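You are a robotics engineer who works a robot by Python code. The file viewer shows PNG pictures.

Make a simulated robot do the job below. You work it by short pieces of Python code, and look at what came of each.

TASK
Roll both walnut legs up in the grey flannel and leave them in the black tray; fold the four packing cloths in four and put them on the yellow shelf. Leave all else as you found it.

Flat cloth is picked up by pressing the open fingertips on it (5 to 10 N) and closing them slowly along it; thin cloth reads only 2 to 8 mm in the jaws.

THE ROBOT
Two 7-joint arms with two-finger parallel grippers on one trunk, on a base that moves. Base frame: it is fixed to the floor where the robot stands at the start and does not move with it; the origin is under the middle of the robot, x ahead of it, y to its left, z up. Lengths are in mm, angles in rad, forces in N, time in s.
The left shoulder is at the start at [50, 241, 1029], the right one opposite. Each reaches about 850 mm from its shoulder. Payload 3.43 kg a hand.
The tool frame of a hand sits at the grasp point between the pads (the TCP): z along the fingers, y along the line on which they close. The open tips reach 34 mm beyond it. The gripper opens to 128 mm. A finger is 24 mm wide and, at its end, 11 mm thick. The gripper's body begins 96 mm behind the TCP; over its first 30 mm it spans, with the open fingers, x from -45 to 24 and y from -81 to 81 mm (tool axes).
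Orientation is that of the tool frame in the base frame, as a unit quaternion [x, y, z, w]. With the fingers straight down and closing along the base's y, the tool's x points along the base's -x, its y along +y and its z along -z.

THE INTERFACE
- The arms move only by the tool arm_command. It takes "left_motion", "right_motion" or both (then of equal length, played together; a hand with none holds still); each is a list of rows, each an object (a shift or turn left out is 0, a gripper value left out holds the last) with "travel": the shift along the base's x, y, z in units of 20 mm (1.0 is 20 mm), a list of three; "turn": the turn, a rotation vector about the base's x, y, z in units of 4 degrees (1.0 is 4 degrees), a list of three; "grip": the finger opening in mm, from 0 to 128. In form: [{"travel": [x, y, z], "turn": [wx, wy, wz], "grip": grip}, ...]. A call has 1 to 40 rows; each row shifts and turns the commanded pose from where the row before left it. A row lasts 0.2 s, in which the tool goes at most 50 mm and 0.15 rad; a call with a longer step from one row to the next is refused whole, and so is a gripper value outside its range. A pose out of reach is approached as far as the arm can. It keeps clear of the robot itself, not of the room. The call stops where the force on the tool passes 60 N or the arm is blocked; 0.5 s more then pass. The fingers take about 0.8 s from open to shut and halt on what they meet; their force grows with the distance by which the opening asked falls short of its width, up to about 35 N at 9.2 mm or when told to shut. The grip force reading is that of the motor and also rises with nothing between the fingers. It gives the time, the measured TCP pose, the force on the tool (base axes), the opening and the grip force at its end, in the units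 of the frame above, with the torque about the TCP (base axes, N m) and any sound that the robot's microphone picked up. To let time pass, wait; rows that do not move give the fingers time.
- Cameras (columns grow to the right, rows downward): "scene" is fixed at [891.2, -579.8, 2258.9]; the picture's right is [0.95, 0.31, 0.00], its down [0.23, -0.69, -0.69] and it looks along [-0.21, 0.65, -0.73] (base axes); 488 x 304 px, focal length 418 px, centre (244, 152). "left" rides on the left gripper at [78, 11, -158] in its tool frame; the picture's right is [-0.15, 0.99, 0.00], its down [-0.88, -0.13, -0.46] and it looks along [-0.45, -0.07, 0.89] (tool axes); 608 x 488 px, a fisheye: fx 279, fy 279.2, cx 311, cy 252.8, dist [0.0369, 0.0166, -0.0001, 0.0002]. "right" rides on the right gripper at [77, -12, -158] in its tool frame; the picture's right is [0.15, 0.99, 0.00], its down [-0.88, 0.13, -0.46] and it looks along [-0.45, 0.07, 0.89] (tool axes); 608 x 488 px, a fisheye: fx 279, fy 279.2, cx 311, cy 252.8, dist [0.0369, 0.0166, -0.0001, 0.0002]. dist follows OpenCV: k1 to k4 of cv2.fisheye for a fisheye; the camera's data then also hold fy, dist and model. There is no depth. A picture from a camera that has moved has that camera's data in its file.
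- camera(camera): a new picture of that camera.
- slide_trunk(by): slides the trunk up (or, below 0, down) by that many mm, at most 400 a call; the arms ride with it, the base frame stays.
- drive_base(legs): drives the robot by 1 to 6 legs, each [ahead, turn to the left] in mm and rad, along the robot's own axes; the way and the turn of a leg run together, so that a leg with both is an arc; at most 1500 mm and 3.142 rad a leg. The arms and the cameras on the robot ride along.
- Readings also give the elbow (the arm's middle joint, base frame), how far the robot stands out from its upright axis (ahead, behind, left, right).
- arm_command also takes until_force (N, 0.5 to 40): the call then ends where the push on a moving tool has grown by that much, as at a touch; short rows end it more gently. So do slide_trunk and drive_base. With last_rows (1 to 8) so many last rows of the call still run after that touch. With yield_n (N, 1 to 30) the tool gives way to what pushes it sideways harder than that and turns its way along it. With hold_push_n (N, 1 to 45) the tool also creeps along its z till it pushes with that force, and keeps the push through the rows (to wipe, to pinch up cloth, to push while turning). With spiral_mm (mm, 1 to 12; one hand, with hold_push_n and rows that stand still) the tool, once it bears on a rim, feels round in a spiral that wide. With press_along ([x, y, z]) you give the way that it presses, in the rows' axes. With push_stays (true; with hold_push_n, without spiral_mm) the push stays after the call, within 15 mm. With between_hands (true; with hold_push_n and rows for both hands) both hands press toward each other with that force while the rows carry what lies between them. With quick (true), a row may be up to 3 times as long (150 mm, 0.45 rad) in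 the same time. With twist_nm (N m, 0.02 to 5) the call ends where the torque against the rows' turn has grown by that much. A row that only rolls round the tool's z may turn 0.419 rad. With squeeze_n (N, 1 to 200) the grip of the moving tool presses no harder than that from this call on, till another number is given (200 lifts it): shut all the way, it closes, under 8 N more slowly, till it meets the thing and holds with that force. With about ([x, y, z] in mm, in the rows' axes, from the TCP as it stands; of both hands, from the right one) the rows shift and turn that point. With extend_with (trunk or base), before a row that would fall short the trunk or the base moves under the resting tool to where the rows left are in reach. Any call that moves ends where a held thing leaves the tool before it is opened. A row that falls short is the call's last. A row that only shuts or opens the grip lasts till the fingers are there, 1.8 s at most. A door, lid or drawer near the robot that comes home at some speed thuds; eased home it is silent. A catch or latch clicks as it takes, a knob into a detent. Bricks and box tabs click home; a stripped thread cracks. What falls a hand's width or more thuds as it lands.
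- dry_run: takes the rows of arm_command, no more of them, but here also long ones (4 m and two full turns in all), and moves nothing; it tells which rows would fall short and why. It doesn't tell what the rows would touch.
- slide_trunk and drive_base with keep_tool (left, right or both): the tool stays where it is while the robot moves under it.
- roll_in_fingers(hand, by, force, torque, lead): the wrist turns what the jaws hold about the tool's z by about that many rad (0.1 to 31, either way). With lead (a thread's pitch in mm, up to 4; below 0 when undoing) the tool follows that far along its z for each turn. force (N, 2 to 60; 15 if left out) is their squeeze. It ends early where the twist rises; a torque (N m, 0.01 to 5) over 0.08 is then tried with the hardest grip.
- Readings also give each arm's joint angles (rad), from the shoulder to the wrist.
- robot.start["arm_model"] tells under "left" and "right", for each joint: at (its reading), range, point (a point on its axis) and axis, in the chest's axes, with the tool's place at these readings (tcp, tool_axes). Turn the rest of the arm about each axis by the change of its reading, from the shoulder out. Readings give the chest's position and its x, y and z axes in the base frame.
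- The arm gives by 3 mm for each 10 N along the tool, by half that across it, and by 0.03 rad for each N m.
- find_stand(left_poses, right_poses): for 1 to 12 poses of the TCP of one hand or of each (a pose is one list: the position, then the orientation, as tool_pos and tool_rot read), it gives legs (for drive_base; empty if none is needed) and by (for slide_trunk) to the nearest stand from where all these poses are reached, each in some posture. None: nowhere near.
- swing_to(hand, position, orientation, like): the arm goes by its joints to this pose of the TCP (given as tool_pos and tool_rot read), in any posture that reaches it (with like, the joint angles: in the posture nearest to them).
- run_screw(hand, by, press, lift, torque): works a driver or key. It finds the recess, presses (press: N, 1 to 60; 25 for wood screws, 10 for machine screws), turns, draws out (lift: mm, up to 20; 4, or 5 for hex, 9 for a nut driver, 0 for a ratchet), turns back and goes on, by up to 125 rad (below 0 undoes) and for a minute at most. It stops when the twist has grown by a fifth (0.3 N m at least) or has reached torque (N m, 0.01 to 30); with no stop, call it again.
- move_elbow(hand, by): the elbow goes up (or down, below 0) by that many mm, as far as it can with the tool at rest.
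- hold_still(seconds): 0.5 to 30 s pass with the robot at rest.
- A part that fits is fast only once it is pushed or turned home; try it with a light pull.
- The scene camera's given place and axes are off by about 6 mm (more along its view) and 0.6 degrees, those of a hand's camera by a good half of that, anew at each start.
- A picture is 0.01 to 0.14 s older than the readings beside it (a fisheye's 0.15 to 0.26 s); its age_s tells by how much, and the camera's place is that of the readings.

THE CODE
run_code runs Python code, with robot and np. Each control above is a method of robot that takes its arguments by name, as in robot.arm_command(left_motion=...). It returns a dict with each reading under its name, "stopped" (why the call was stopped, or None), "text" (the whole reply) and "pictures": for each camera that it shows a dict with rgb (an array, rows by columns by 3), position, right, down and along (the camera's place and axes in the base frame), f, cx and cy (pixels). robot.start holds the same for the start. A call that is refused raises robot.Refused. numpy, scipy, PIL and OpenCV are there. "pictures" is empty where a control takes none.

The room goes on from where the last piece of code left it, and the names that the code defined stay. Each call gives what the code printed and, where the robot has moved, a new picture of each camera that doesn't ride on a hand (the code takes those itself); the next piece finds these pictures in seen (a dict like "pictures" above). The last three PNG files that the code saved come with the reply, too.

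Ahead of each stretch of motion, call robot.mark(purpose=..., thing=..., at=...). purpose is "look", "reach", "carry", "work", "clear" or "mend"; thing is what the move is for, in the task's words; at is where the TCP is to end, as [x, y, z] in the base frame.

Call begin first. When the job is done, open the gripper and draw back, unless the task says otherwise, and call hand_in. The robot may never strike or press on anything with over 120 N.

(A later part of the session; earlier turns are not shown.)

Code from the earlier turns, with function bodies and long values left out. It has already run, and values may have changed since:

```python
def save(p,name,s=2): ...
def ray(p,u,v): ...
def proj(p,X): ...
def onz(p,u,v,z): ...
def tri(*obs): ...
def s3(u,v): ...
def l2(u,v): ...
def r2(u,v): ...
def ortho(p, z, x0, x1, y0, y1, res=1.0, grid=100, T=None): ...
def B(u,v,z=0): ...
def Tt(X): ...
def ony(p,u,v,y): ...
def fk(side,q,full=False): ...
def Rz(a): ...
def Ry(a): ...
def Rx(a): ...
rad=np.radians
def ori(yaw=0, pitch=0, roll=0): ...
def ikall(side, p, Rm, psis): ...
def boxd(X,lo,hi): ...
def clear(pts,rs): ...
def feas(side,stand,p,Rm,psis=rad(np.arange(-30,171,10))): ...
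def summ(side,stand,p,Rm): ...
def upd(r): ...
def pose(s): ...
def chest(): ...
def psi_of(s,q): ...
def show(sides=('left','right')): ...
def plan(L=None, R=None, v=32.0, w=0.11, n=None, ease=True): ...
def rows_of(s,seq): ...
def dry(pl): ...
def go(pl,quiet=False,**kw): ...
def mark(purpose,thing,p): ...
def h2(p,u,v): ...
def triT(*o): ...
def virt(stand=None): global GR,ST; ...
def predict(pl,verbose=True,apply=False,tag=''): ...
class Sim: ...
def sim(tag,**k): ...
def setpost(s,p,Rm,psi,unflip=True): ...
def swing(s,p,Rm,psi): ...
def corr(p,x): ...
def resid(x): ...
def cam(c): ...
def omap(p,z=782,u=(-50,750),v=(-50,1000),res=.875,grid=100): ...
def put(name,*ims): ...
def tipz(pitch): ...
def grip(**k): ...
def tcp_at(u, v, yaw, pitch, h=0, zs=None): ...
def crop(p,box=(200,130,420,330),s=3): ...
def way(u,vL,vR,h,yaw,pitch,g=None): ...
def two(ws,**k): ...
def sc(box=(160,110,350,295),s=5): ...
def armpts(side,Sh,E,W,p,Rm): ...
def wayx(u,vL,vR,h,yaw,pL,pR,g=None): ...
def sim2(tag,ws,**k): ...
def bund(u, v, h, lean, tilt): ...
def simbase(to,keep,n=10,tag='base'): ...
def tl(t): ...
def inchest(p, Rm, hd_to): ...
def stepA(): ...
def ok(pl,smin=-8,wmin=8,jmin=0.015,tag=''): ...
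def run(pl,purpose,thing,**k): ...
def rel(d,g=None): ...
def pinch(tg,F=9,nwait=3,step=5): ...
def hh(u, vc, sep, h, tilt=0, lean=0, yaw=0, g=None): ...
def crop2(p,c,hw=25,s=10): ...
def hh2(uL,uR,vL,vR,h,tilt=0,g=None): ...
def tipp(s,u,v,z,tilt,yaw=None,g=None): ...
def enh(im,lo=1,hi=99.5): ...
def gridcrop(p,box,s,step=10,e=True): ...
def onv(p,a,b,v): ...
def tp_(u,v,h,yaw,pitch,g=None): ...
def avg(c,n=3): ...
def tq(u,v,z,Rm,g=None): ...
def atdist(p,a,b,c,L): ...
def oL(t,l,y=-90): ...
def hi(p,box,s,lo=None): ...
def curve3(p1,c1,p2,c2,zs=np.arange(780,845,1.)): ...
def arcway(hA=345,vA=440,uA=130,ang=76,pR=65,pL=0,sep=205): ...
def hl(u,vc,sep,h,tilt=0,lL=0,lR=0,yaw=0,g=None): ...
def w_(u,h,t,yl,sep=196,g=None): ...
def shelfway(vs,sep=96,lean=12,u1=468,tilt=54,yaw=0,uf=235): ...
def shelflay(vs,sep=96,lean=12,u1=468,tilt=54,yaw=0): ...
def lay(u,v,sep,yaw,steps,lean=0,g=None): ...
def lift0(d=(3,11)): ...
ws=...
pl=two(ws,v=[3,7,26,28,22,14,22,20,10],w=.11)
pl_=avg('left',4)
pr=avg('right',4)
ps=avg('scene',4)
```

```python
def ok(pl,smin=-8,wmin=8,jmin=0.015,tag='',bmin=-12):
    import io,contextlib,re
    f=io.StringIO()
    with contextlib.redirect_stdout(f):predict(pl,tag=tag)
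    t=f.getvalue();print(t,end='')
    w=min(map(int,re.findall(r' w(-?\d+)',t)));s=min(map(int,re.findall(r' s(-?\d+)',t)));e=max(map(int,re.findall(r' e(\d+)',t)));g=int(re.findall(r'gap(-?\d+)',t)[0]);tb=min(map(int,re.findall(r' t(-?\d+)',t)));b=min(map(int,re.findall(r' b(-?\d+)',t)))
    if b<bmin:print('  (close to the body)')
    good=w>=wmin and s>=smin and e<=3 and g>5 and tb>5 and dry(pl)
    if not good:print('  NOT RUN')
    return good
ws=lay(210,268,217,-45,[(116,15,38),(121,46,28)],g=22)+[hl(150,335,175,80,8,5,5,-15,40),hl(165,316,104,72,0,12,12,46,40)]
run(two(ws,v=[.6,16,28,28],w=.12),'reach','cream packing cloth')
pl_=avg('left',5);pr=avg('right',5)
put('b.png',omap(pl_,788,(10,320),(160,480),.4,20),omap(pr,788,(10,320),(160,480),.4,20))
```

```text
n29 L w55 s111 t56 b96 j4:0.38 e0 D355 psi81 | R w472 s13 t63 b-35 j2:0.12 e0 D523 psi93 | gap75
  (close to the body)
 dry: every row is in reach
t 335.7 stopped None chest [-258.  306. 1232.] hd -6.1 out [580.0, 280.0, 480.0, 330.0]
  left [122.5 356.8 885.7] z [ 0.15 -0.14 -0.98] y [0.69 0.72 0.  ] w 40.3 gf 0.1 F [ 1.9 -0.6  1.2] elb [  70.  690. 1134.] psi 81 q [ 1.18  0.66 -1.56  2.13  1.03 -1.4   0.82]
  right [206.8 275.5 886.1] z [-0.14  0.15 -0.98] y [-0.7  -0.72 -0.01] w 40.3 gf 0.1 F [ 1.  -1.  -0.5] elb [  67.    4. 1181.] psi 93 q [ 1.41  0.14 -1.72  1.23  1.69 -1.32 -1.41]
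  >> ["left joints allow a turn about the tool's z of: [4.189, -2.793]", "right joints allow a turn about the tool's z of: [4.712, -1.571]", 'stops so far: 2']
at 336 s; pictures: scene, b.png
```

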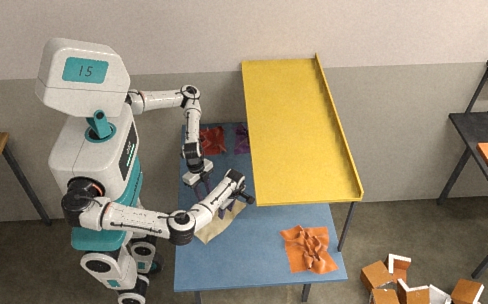

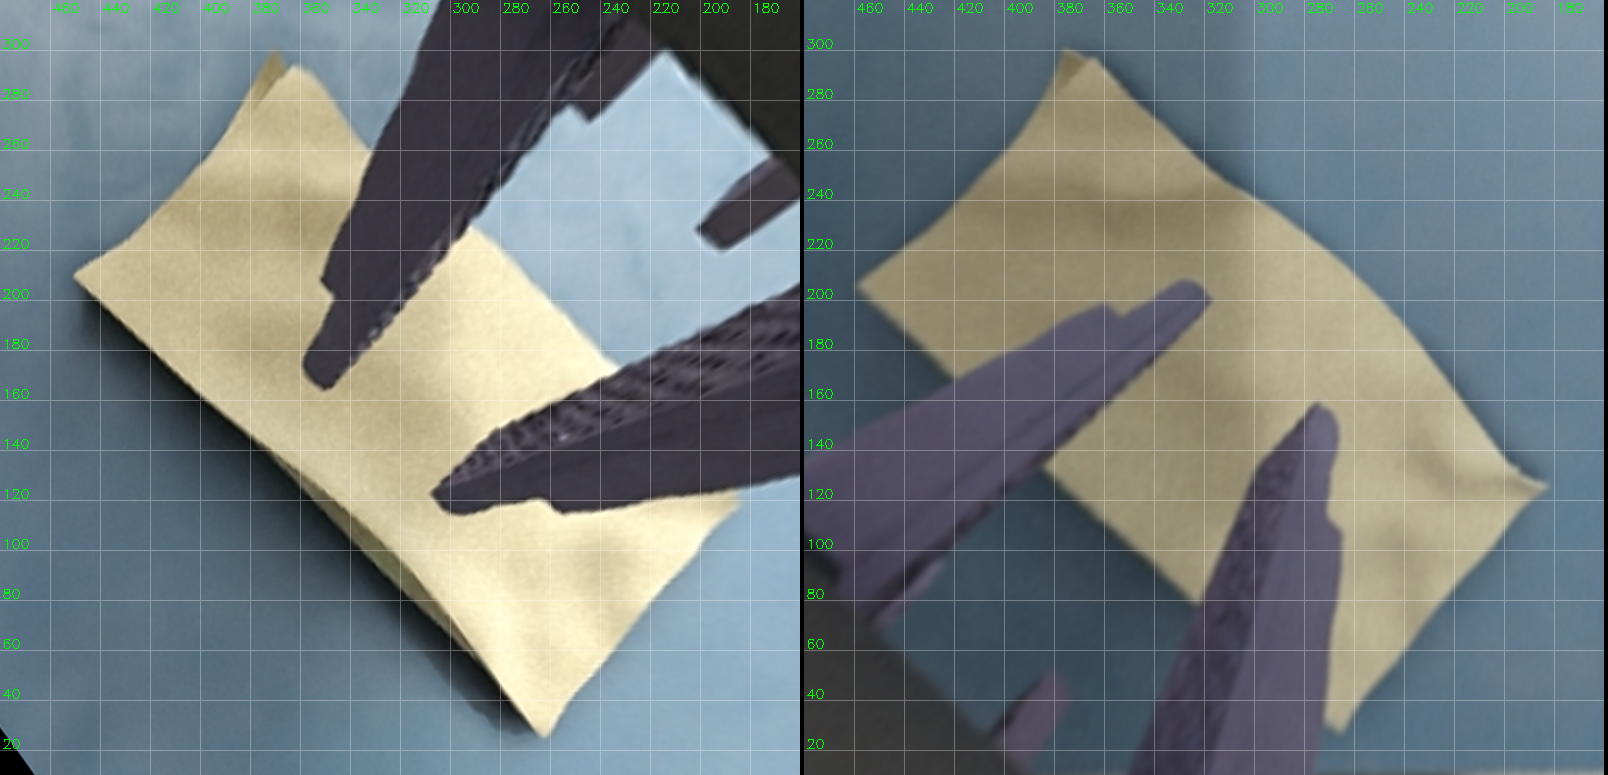

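```python
for sep,l in((82,9),(84,7),(82,12)):
    with Sim():
        predict(two([hl(162,320,sep,9,0,l,l,48.5,42)]),apply=True,tag='down %d %d'%(sep,l))
        predict(two([hl(162,320,sep,70,0,l,l,46),hl(170,270,sep,200,12,l,l,22)]+shelfway(185,sep,l),v=36),apply=True,tag='carry')
        predict(two(shelflay(185,sep,l),v=22),apply=True,tag='lay')
```

```text
down 82 9 n4 L w158 s165 t120 b97 j4:0.41 e0 D372 psi81 | R w555 s22 t120 b58 j2:0.47 e0 D531 psi94 | gap36
 carry    n23 L w169 s98 t136 b63 j6:0.21 e0 D539 psi91 | R w555 s37 t137 b61 j4:0.43 e0 D526 psi91 | gap34
 lay      n9 L w277 s66 t396 b65 j6:0.51 e0 D533 psi95 | R w748 s66 t396 b106 j4:0.54 e0 D507 psi93 | gap36
 down 84 7 n4 L w159 s162 t120 b97 j4:0.41 e0 D378 psi81 | R w552 s23 t120 b58 j2:0.46 e0 D528 psi95 | gap27
 carry    n23 L w175 s97 t137 b59 j6:0.18 e0 D542 psi92 | R w552 s42 t137 b60 j4:0.44 e0 D522 psi92 | gap25
 lay      n9 L w285 s66 t396 b62 j6:0.48 e0 D536 psi96 | R w743 s66 t396 b104 j4:0.54 e0 D507 psi95 | gap27
 down 82 12 n4 L w157 s166 t119 b94 j4:0.40 e0 D361 psi81 | R w560 s21 t119 b59 j2:0.47 e0 D538 psi92 | gap53
 carry    n23 L w159 s100 t136 b68 j6:0.26 e0 D533 psi89 | R w560 s29 t136 b62 j4:0.43 e0 D532 psi89 | gap50
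 lay      n9 L w264 s65 t395 b71 j6:0.56 e0 D527 psi93 | R w756 s65 t395 b109 j4:0.54 e0 D507 psi92 | gap53
at 336 s; pictures: none, as the robot has not moved
```

```python
run(two([hl(162,320,82,11,0,9,9,48.5,44)],v=22),'reach','cream packing cloth',quiet=True)
a,b=hl(162,320,82,4,0,9,9,48.5)
pinch({'left':a[0],'right':b[0]})
pl_=cam('left');pr=cam('right')
put('a.png',crop(pl_,(160,130,480,330),3),crop(pr,(160,130,480,330),3))
```

```text
n5 L w157 s164 t122 b96 j4:0.40 e0 D371 psi81 | R w555 s20 t122 b59 j2:0.47 e0 D531 psi94 | gap36
 dry: every row is in reach
t 345.3 stopped None chest [-260.  306. 1232.] hd -6.1 out [570.0, 280.0, 450.0, 310.0]
  left [126.6 348.8 817.9] z [ 0.12 -0.11 -0.99] y [0.67 0.74 0.  ] w 7.2 gf 30.4 F [-2.1 -1.4  8.7] elb [  69.  669. 1103.] psi 81 q [ 1.08  0.58 -1.63  1.95  0.94 -1.32  0.82]
  right [197.1 290.2 817.7] z [-0.11  0.1  -0.99] y [-0.66 -0.75 -0.  ] w 4.7 gf 5.9 F [-0.2 -0.2  9.2] elb [  63.   32. 1144.] psi 92 q [ 1.3   0.06 -1.78  1.14  1.56 -1.24 -1.44]
  >> ["left joints allow a turn about the tool's z of: [4.189, -3.142]", "right joints allow a turn about the tool's z of: [4.363, -1.571]", 'stops so far: 2']
at 345 s; pictures: scene, a.png
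```

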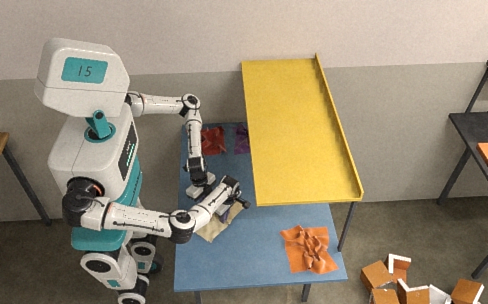

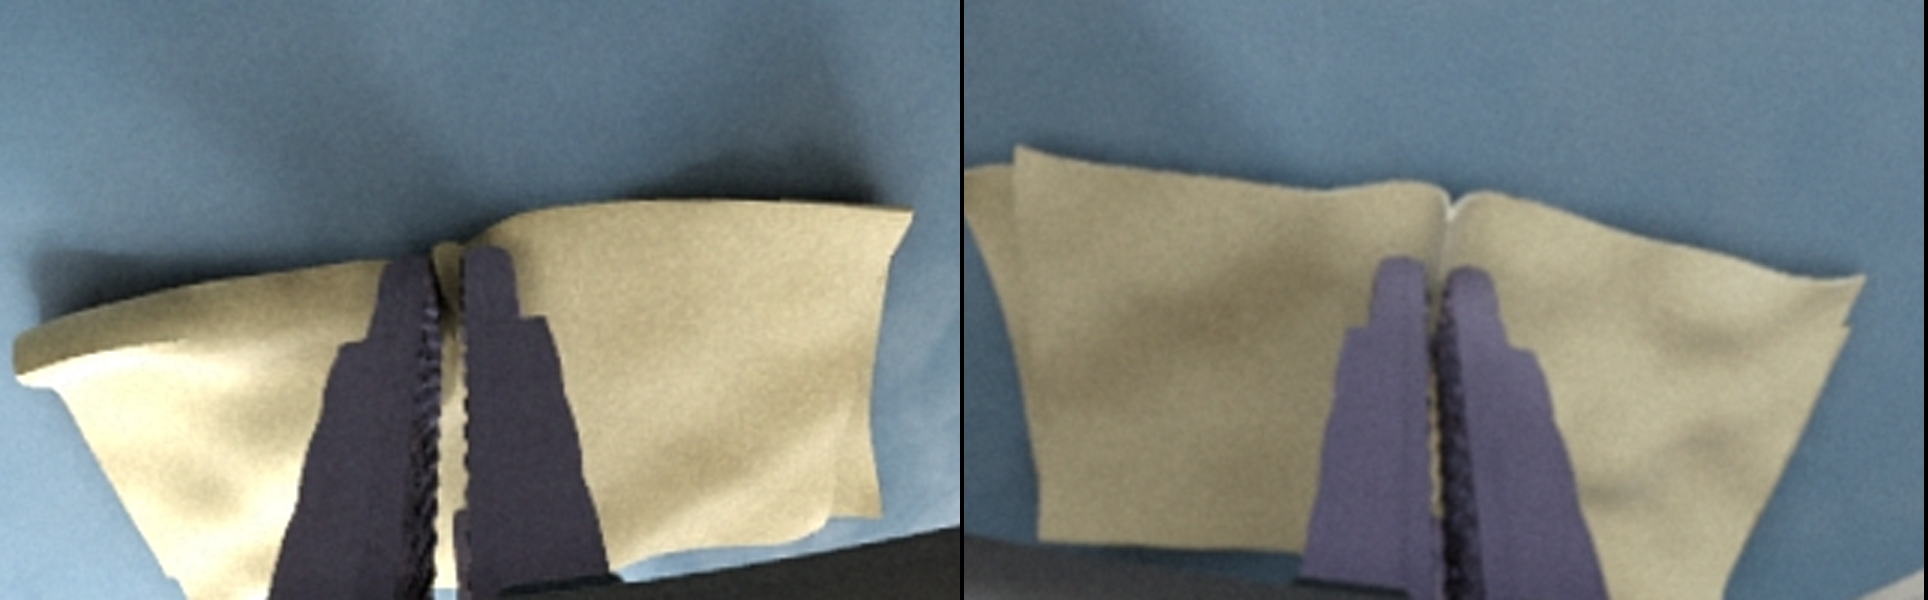

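```python
ws=lift0()+[hl(162,320,83,75,0,9,9,47),hl(168,290,84,170,8,9,9,28),hl(185,235,84,280,20,9,9,6)]
run(two(ws,v=[3,7,26,32,34]),'carry','cream packing cloth')
pl_=avg('left',4);pr=avg('right',4);ps=avg('scene',4)
put('a.png',gridcrop(ps,(180,150,265,240),10))
put('b.png',crop(pl_,(200,100,420,330),3),crop(pr,(200,100,420,330),3))
```

```text
n14 L w169 s94 t115 b99 j6:0.33 e0 D374 psi86 | R w554 s34 t115 b57 j2:0.46 e0 D534 psi93 | gap35
 dry: every row is in reach
t 348.6 stopped None chest [-258.  306. 1232.] hd -6.1 out [480.0, 280.0, 390.0, 480.0]
  left [ 168.6  282.  1087.9] z [ 0.35 -0.12 -0.93] y [0.94 0.1  0.34] w 2.2 gf 13.5 F [ 1.7 -2.1  0.6] elb [ 120.  603. 1255.] psi 86 q [ 1.64  0.38 -1.38  2.    1.34 -1.67  0.2 ]
  right [ 177.7  186.1 1087.9] z [ 0.32  0.2  -0.93] y [-0.94 -0.09 -0.34] w 2.2 gf 34.4 F [-0.4  2.9 -1.5] elb [  -4. -141. 1284.] psi 93 q [ 1.77  0.67 -1.55  2.04  1.52 -1.35 -0.4 ]
  >> ["left joints allow a turn about the tool's z of: [3.142, -2.793]", "right joints allow a turn about the tool's z of: [3.316, -2.443]", 'stops so far: 2']
at 349 s; pictures: scene, a.png, b.png
```

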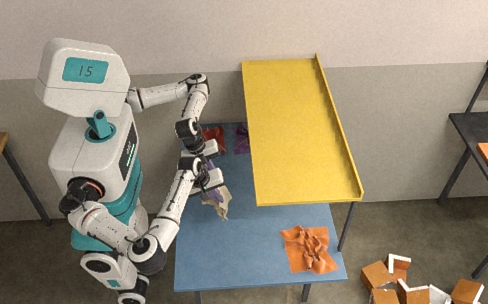

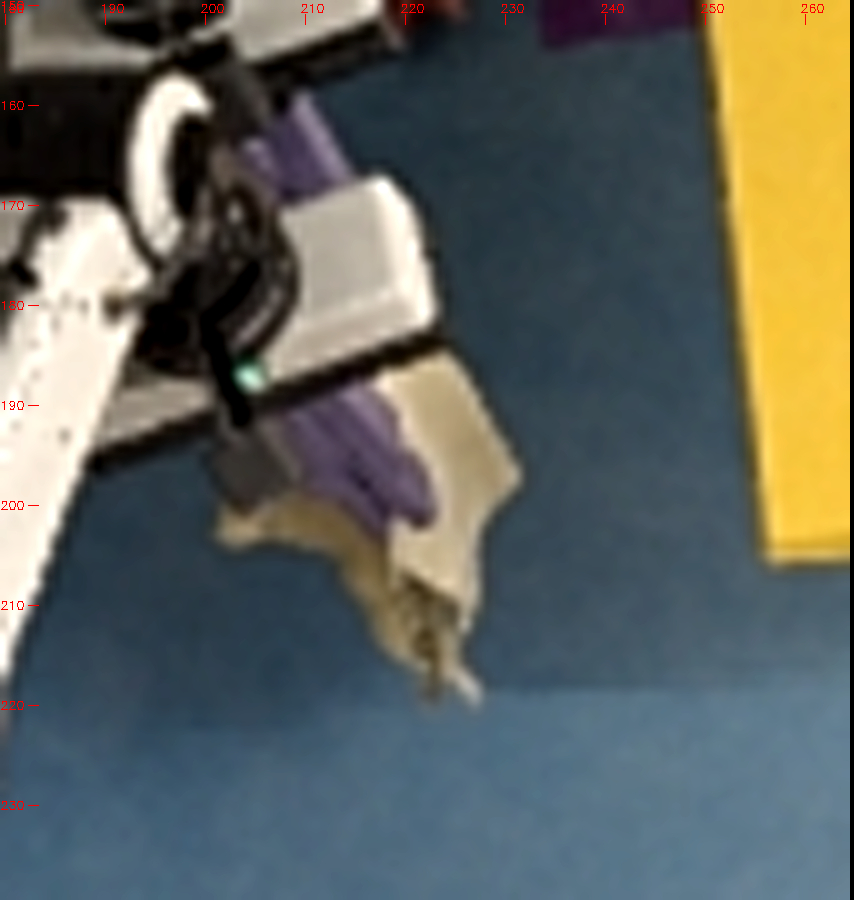

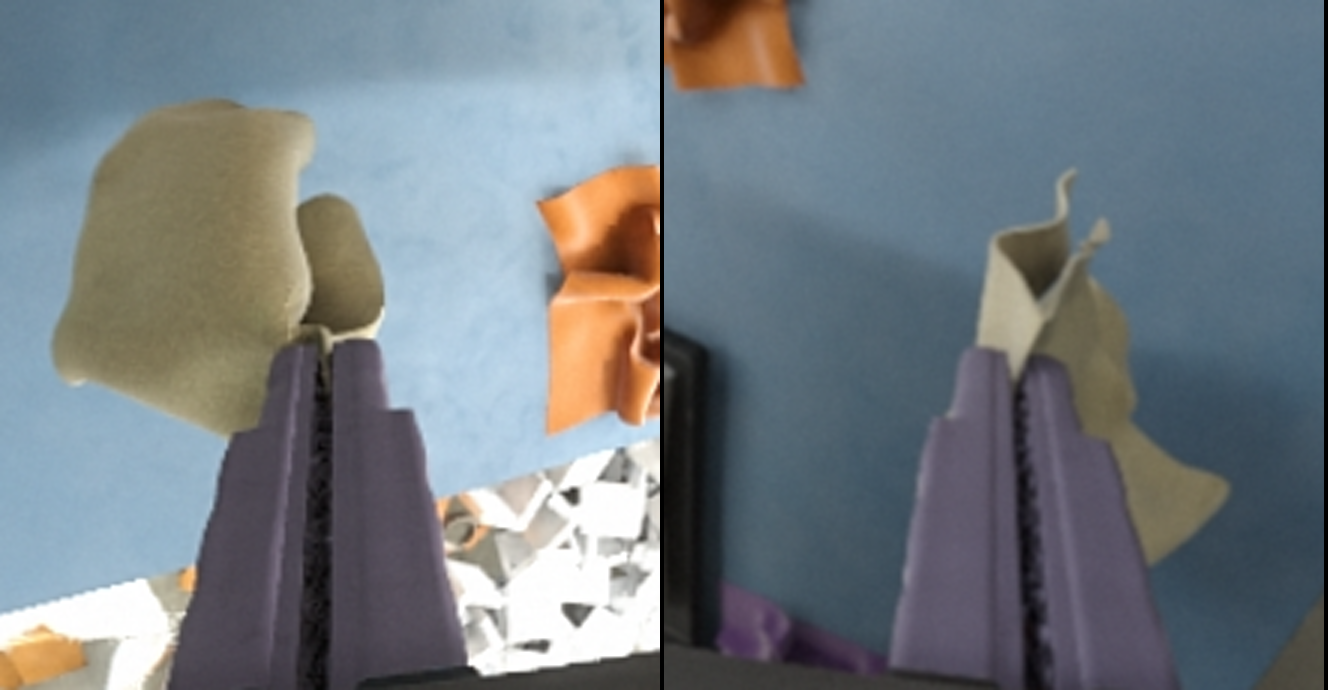

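```python
def pr_(u,vL,hL,vR,hR,gL=0,lL=9,lR=9):return (tp_(u,vL,hL,-90,lL,gL),tp_(u,vR,hR,90,lR,0))
ws=[pr_(170,440,205,357,212),pr_(165,446,158,364,175),pr_(165,385,100,308,132,0,12,8),pr_(165,335,58,266,105,0,16,6),pr_(165,335,58,264,105,30,16,6),pr_(165,350,100,235,104,36,14,6),pr_(165,410,140,195,100,38,6,6)]
run(two(ws,v=[34,22,24,22,.5,20,28]),'mend','cream packing cloth')
pl_=avg('left',5);pr=avg('right',4);ps=avg('scene',4)
put('a.png',gridcrop(ps,(170,160,275,260),9))
put('b.png',omap(pl_,787,(0,340),(150,520),.4,20))
```

```text
n24 L w86 s45 t166 b108 j6:0.34 e0 D395 psi83 | R w528 s45 t211 b58 j2:0.44 e0 D478 psi97 | gap37
 dry: every row is in reach
t 355.3 stopped None chest [-258.  306. 1232.] hd -6.1 out [500.0, 280.0, 510.0, 430.0]
  left [165.3 414.4 954.1] z [ 0.01 -0.1  -0.99] y [1.   0.01 0.01] w 36.4 gf 0.1 F [ 0.5  0.2 -0.1] elb [  63.  722. 1179.] psi 83 q [ 1.32  0.79 -1.42  2.    1.42 -1.51 -0.27]
  right [165.6 191.4 914.9] z [-0.    0.1  -0.99] y [-1. -0.  0.] w 2.2 gf 35.1 F [ 0.7  1.2 -0.8] elb [  35.  -95. 1214.] psi 96 q [ 1.52  0.48 -1.77  1.75  1.53 -1.27 -0.41]
  >> ["left joints allow a turn about the tool's z of: [2.618, -3.316]", "right joints allow a turn about the tool's z of: [3.316, -2.443]", 'stops so far: 2']
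at 355 s; pictures: scene, a.png, b.png
```

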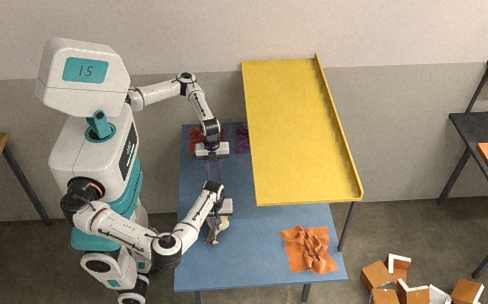

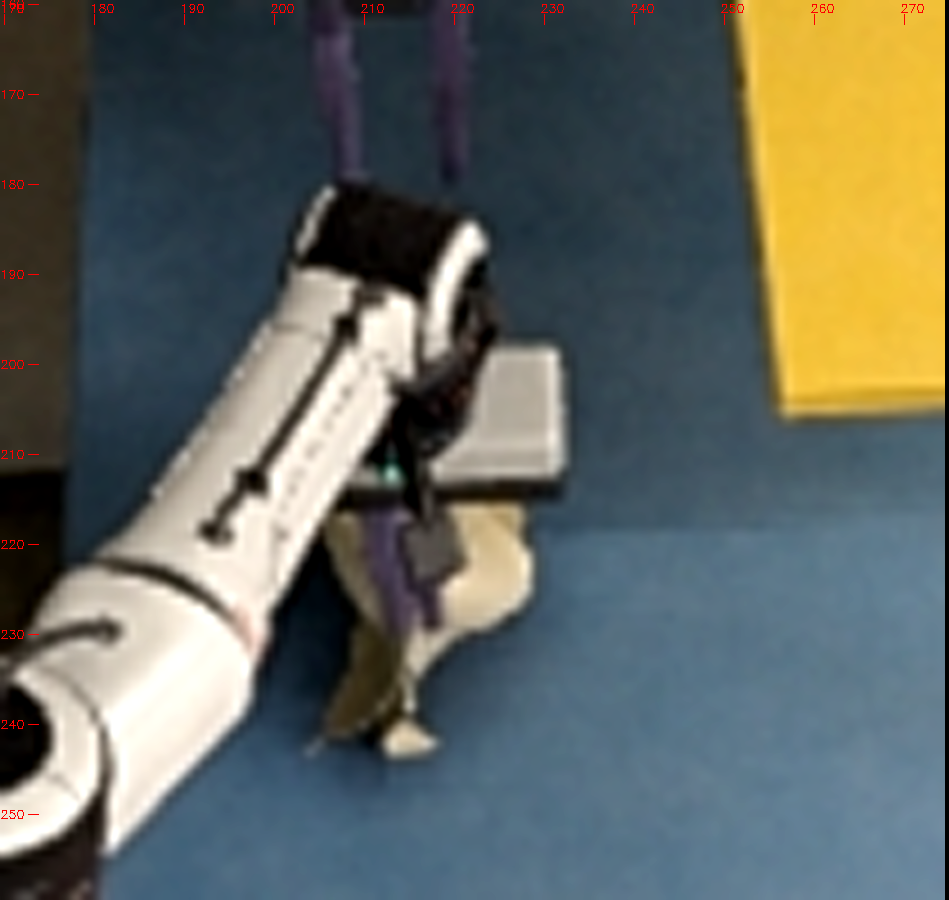

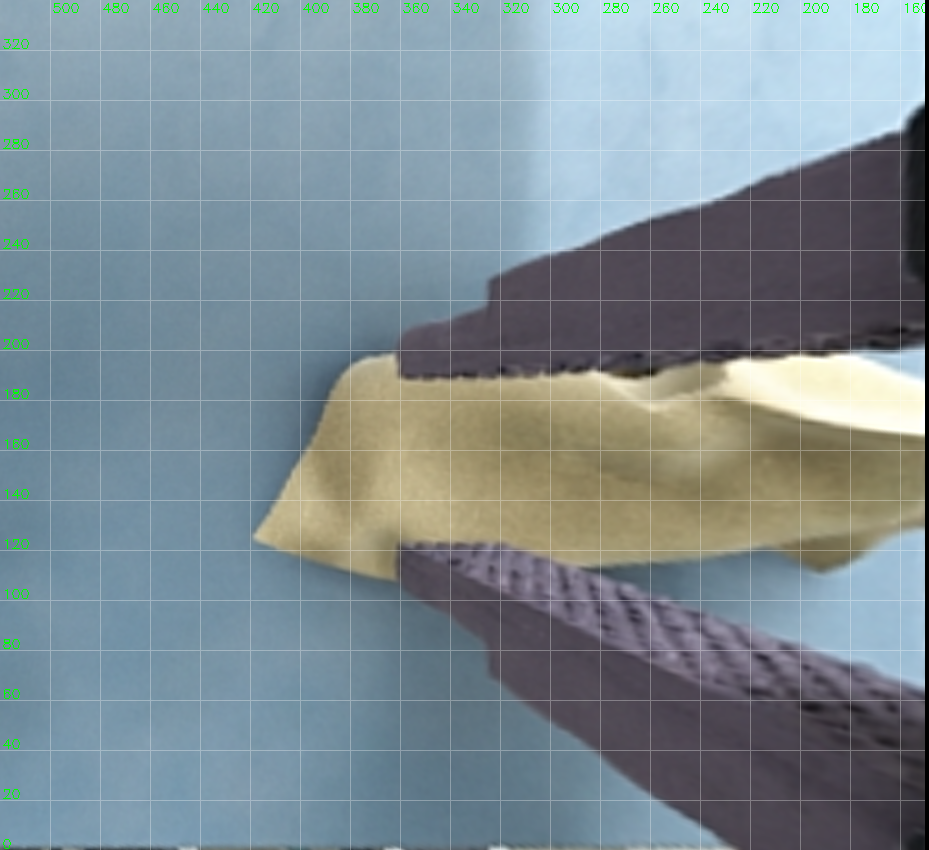

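```python
pl_=avg('left',8);pr=avg('right',6)
put('a.png',gridcrop(pl_,(230,160,400,335),6))
put('b.png',gridcrop(pr,(220,120,420,335),5))
```

```text
at 355 s; pictures: a.png, b.png
```

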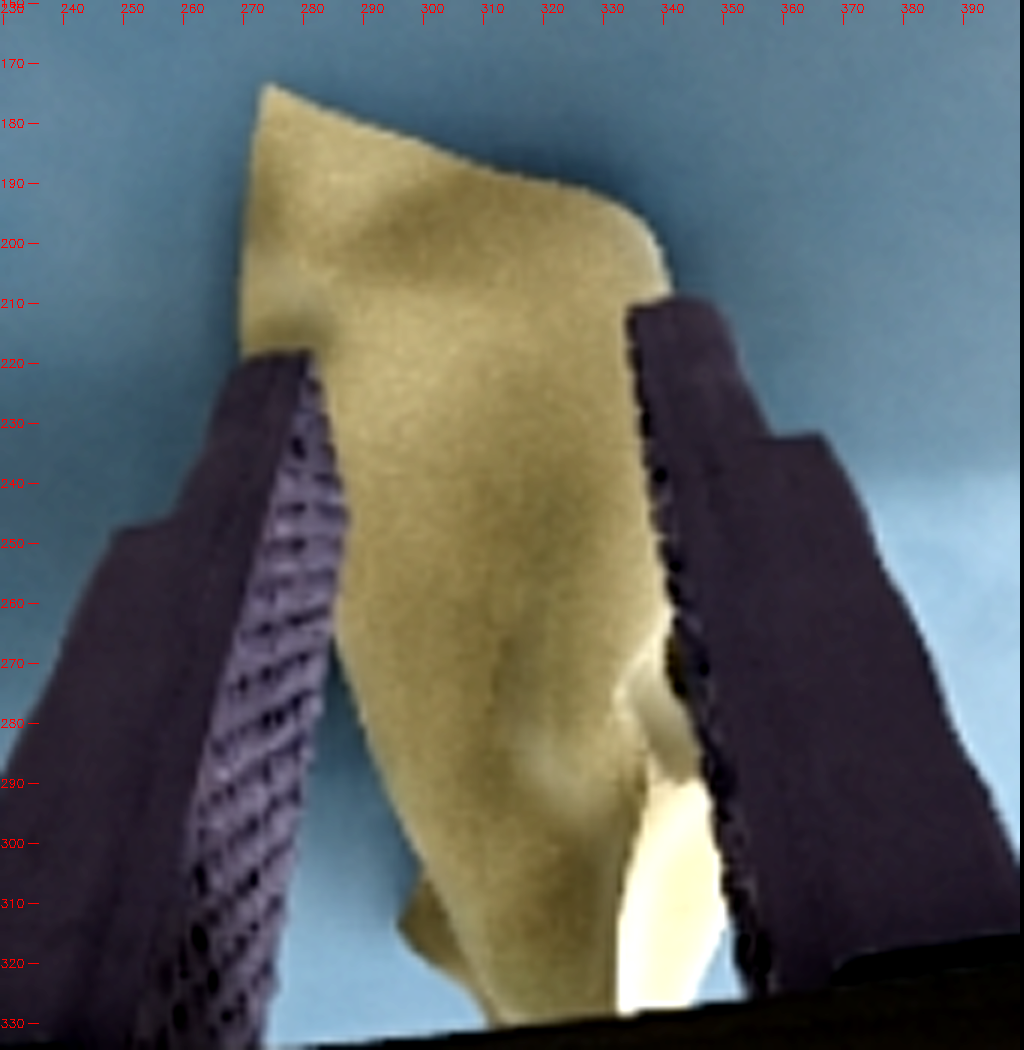

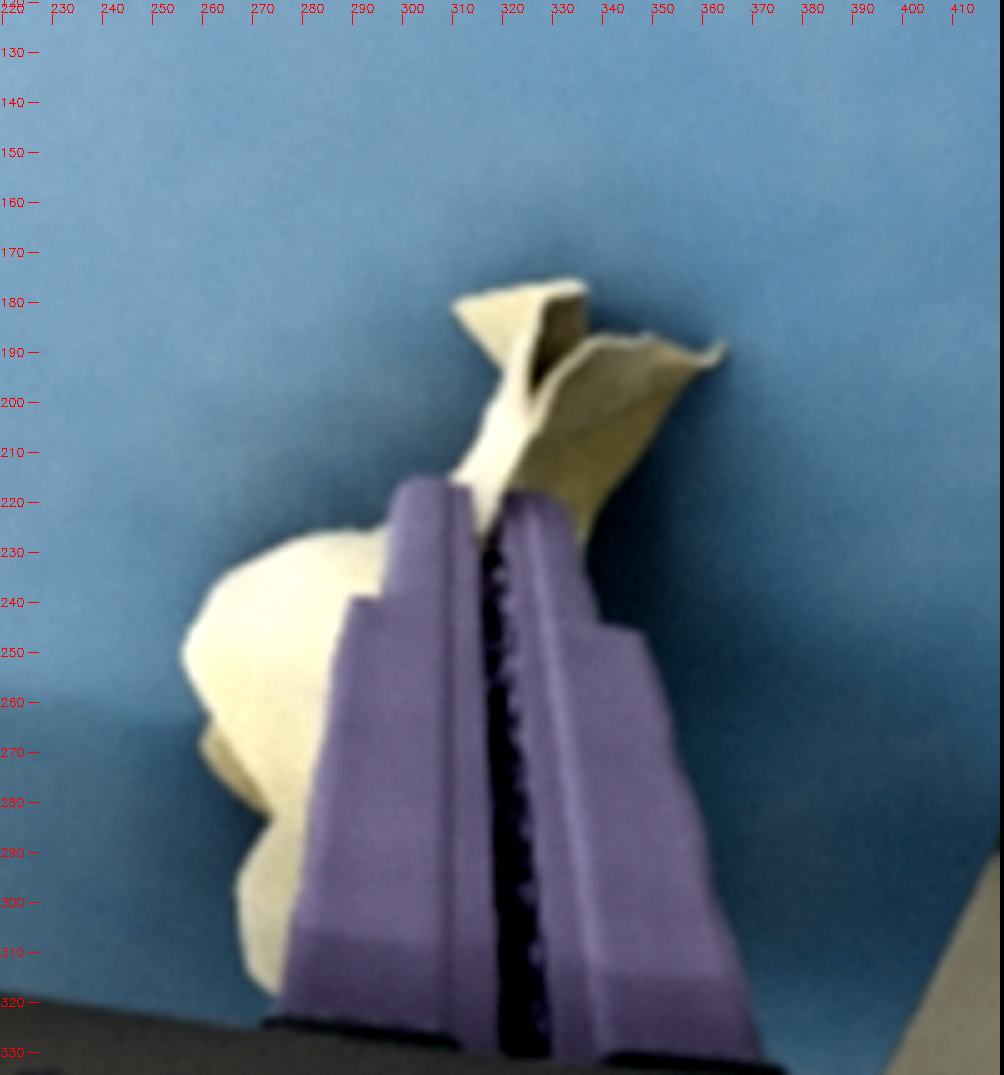

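```python
R=[tp_(200,197,62,90,4,0),tp_(236,200,20,90,2,0),tp_(236,200,21,90,2,34),tp_(232,198,60,90,2,34),tp_(160,205,85,90,0,36)]
L=[tp_(160,405,125,-94,4,36),tp_(152,400,105,-98,2,36),tp_(152,400,105,-98,2,36),tp_(146,394,85,-102,0,35),tp_(142,390,70,-105,0,34)]
run(plan(L=L,R=R,v=[24,20,.4,20,28]),'mend','cream packing cloth')
pl_=avg('left',6);pr=avg('right',6)
put('b.png',omap(pl_,786,(60,280),(290,450),.22,20),omap(pr,786,(60,280),(140,300),.22,20))
```

```text
n14 L w125 s78 t181 b126 j6:0.48 e0 D375 psi84 | R w658 s27 t131 b83 j2:0.65 e0 D514 psi98 | gap83
 dry: every row is in reach
t 358.5 stopped None chest [-258.  306. 1232.] hd -6.1 out [490.0, 280.0, 470.0, 400.0]
  left [142.4 389.7 884.4] z [-0.01  0.   -1.  ] y [ 0.97 -0.26 -0.01] w 33.1 gf 0.1 F [ 1.3 -0.4 -0.3] elb [  82.  682. 1152.] psi 85 q [ 1.26  0.64 -1.58  1.94  1.27 -1.49 -0.41]
  right [159.3 204.8 900.2] z [ 0.  0. -1.] y [-1.  0. -0.] w 34.2 gf 0.0 F [ 0.8 -0.3 -1. ] elb [  49.  -65. 1209.] psi 97 q [ 1.51  0.38 -1.8   1.72  1.47 -1.33 -0.32]
  >> ["left joints allow a turn about the tool's z of: [2.618, -3.665]", "right joints allow a turn about the tool's z of: [3.316, -2.618]", 'stops so far: 2']
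at 359 s; pictures: scene, b.png
```

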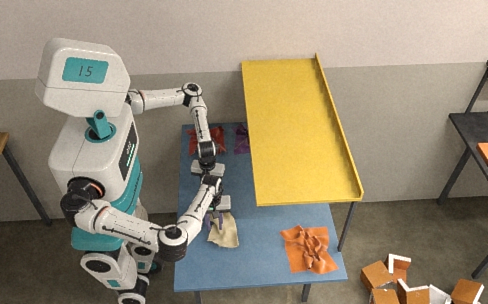

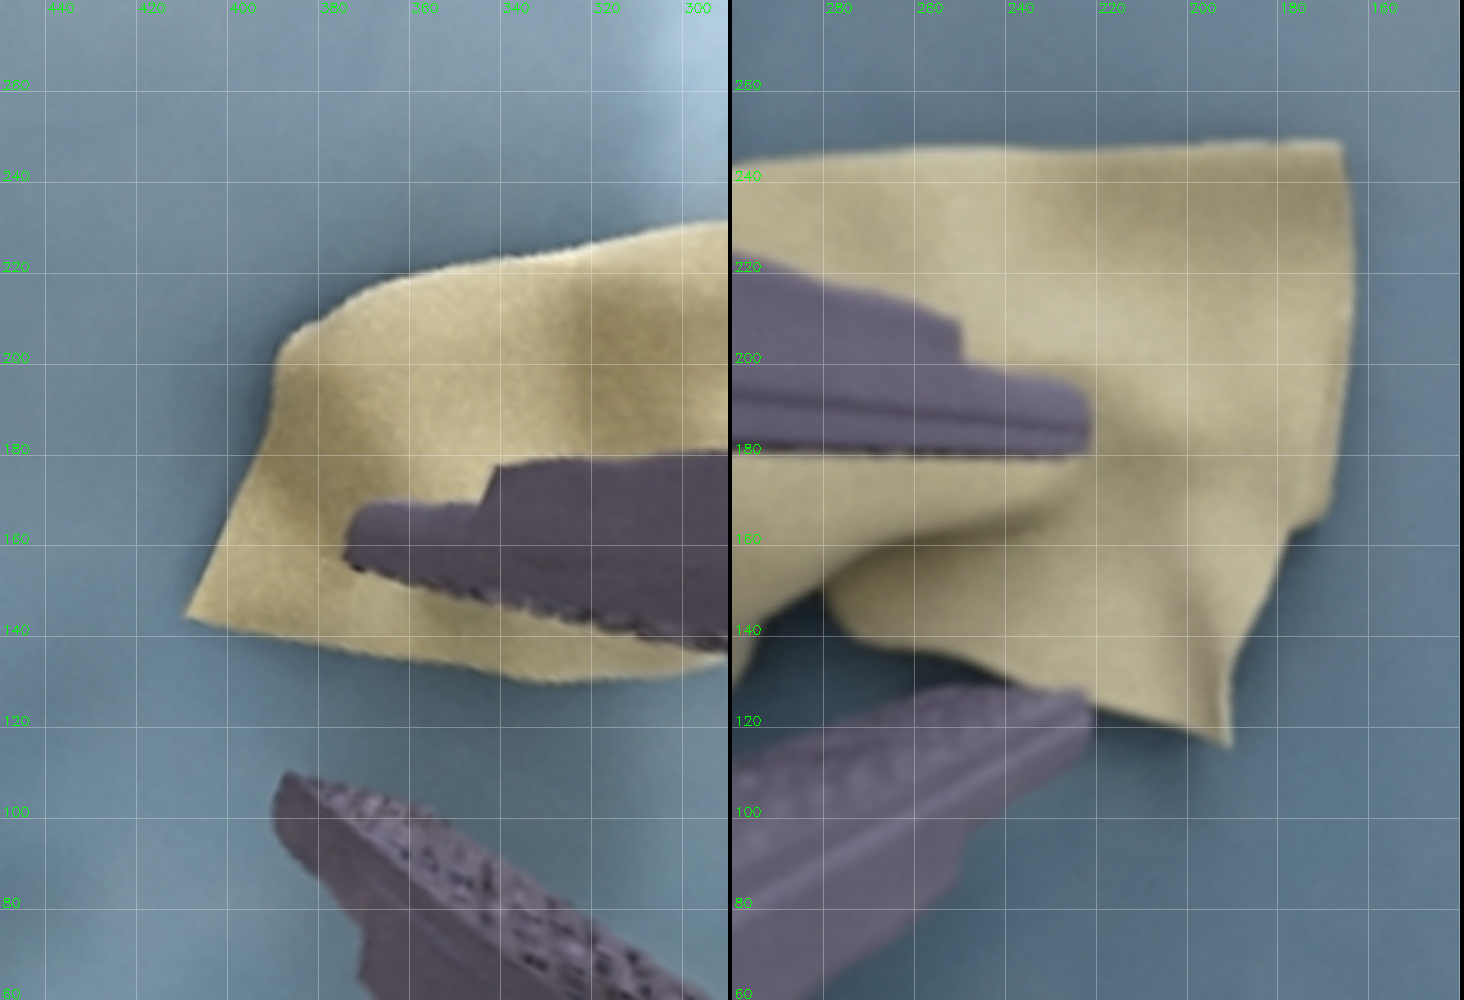

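```python
run(plan(L=[((165,387,823),ori(-100,0),29)],R=[((146,203,823),ori(78,0),30)],v=24),'mend','cream packing cloth',quiet=True)
pinch({'left':(165,387,816),'right':(146,203,816)})
pl_=cam('left');pr=cam('right')
put('a.png',crop(pl_,(200,130,440,300),3),crop(pr,(200,130,440,300),3))
```

```text
n5 L w165 s106 t119 b118 j6:0.53 e0 D418 psi85 | R w656 s96 t119 b95 j3:0.69 e0 D441 psi97 | gap81
 dry: every row is in reach
t 363.5 stopped None chest [-259.  306. 1232.] hd -6.1 out [480.0, 280.0, 450.0, 390.0]
  left [164.3 386.8 815.7] z [ 0. -0. -1.] y [ 0.99 -0.17  0.  ] w 0.0 gf 27.1 F [1.2 0.6 9.1] elb [  77.  667. 1119.] psi 85 q [ 1.14  0.58 -1.62  1.76  1.16 -1.36 -0.41]
  right [147.2 203.7 816.9] z [ 0.01 -0.   -1.  ] y [-0.98  0.21 -0.01] w 2.5 gf 35.2 F [1.8 0.8 7.3] elb [  45.  -57. 1163.] psi 97 q [ 1.36  0.35 -1.88  1.64  1.32 -1.21 -0.09]
  >> ["left joints allow a turn about the tool's z of: [2.618, -4.189]", "right joints allow a turn about the tool's z of: [3.84, -2.793]", 'stops so far: 2']
at 364 s; pictures: scene, a.png
```

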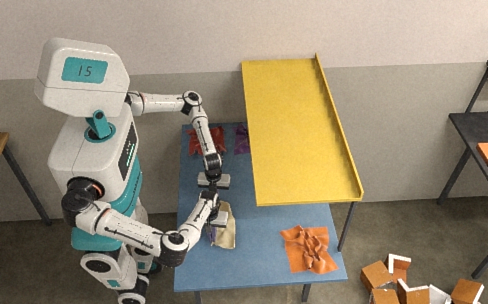

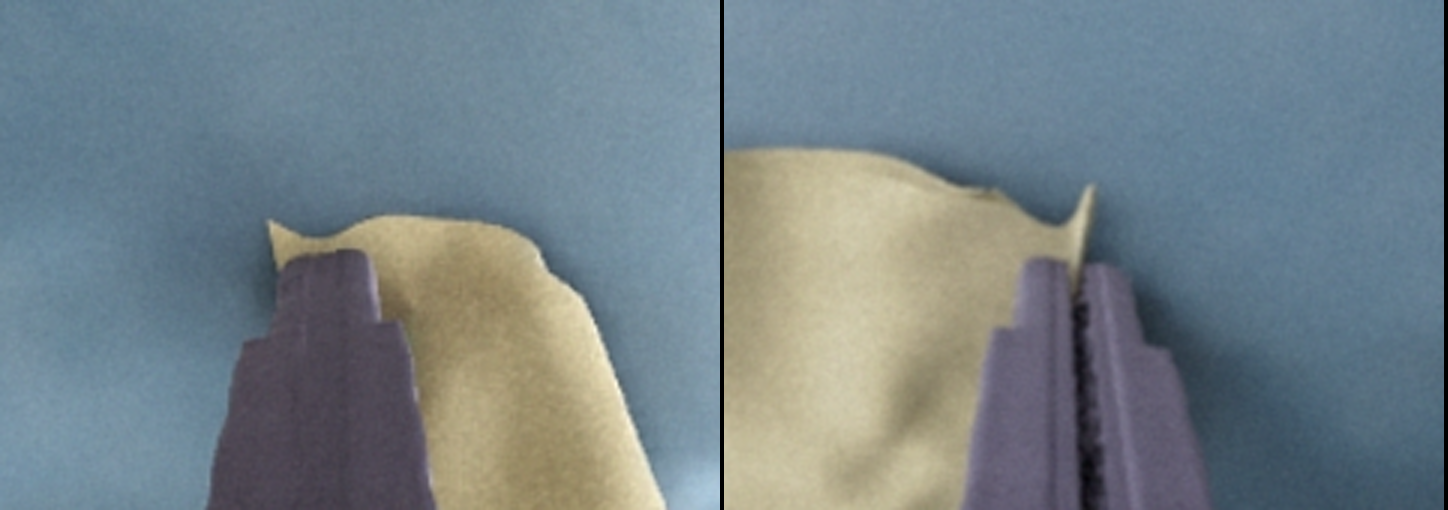

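```python
p,Rm=pose('left')
run(plan(L=[(p+[0,0,14],Rm,0),(p+[2,0,36],Rm,40)],v=[10,10]),'mend','cream packing cloth')
pl_=avg('left',6)
put('b.png',omap(pl_,786,(90,260),(290,450),.2,20))
```

```text
n6 L w173 s96 t115 b118 j6:0.58 e0 D419 psi84 | gap81
 dry: every row is in reach
t 365.8 stopped None chest [-259.  306. 1232.] hd -6.1 out [480.0, 280.0, 460.0, 390.0]
  left [167.6 388.1 847.2] z [ 0. -0. -1.] y [ 0.99 -0.17  0.  ] w 40.0 gf 0.0 F [ 1.6 -0.1 -1.3] elb [  80.  672. 1133.] psi 84 q [ 1.19  0.6  -1.58  1.8   1.21 -1.42 -0.41]
  >> ["left joints allow a turn about the tool's z of: [2.618, -3.84]", 'stops so far: 2']
at 366 s; pictures: scene, b.png
```

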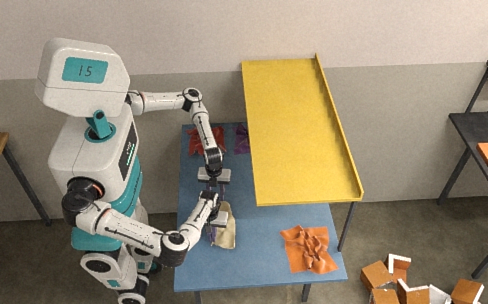

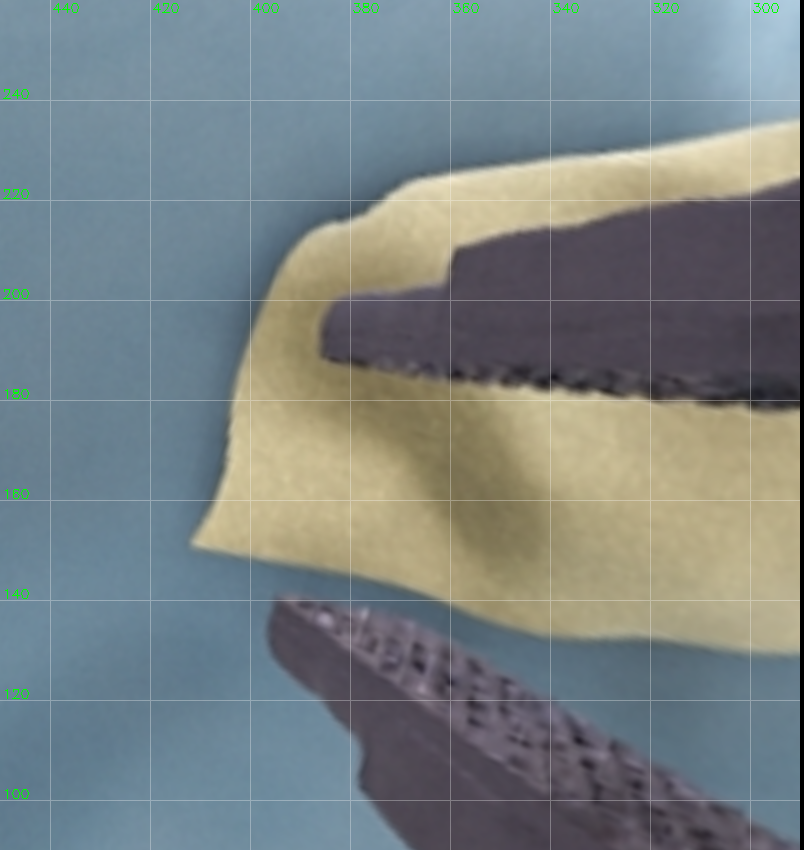

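```python
run(plan(L=[((176,388,823),ori(-98,0),38)],v=14),'mend','cream packing cloth',quiet=True)
pinch({'left':(176,388,816)})
pl_=cam('left')
put('a.png',crop(pl_,(200,130,440,300),3))
```

```text
n4 L w174 s97 t119 b117 j6:0.59 e0 D427 psi84 | gap83
 dry: every row is in reach
t 371.9 stopped None chest [-259.  306. 1232.] hd -6.1 out [490.0, 280.0, 450.0, 390.0]
  left [178.3 387.  816.3] z [ 0.01 -0.   -1.  ] y [ 0.99 -0.14  0.01] w 2.2 gf 34.5 F [ 0.9 -0.2  8. ] elb [  78.  664. 1118.] psi 84 q [ 1.14  0.57 -1.59  1.71  1.16 -1.37 -0.42]
  >> ["left joints allow a turn about the tool's z of: [2.618, -4.189]", 'stops so far: 2']
at 372 s; pictures: scene, a.png
```

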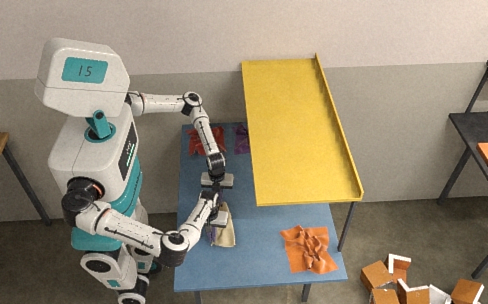

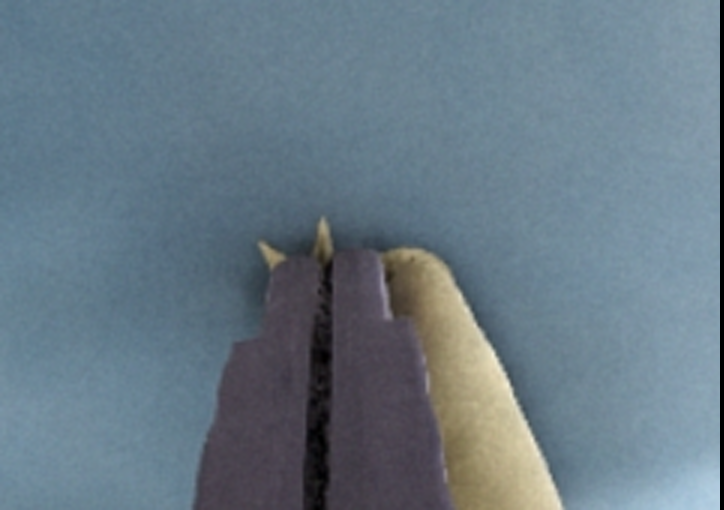

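```python
ws=lift0()+[hl(166,305,194,100,2,2,2,-6),hl(185,325,204,200,10,4,4,-2),hl(215,335,208,256,26,5,5,0)]
run(two(ws,v=[3,7,30,32,28]),'mend','cream packing cloth')
upd(robot.hold_still(seconds=0.5))
pr=avg('right',4);ps=avg('scene',4);pl_=avg('left',4)
put('a.png',gridcrop(ps,(190,135,265,245),8))
put('b.png',crop(pl_,(170,100,420,330),3),crop(pr,(220,100,470,330),3))
```

```text
n13 L w92 s53 t113 b117 j4:0.25 e0 D431 psi83 | R w650 s62 t113 b94 j4:0.53 e0 D444 psi99 | gap83
 dry: every row is in reach
t 374.9 stopped None chest [-258.  306. 1232.] hd -6.1 out [490.0, 280.0, 540.0, 410.0]
  left [ 197.7  439.5 1063.8] z [ 0.43 -0.09 -0.9 ] y [ 0.9  -0.    0.43] w 2.2 gf 35.4 F [ 1.3 -8.3 -1.3] elb [  44.  752. 1221.] psi 82 q [ 1.49  0.92 -1.31  2.27  1.23 -1.6  -0.18]
  right [ 198.5  231.7 1066.5] z [ 0.42  0.1  -0.9 ] y [-0.9  -0.   -0.43] w 2.5 gf 35.4 F [ 0.5 10.  -1.3] elb [  33.  -85. 1292.] psi 98 q [ 1.78  0.45 -1.64  1.99  1.33 -1.36 -0.12]
  >> ["left joints allow a turn about the tool's z of: [2.793, -3.316]", "right joints allow a turn about the tool's z of: [3.491, -2.793]", 'stops so far: 2']
at 376 s; pictures: scene, a.png, b.png
```

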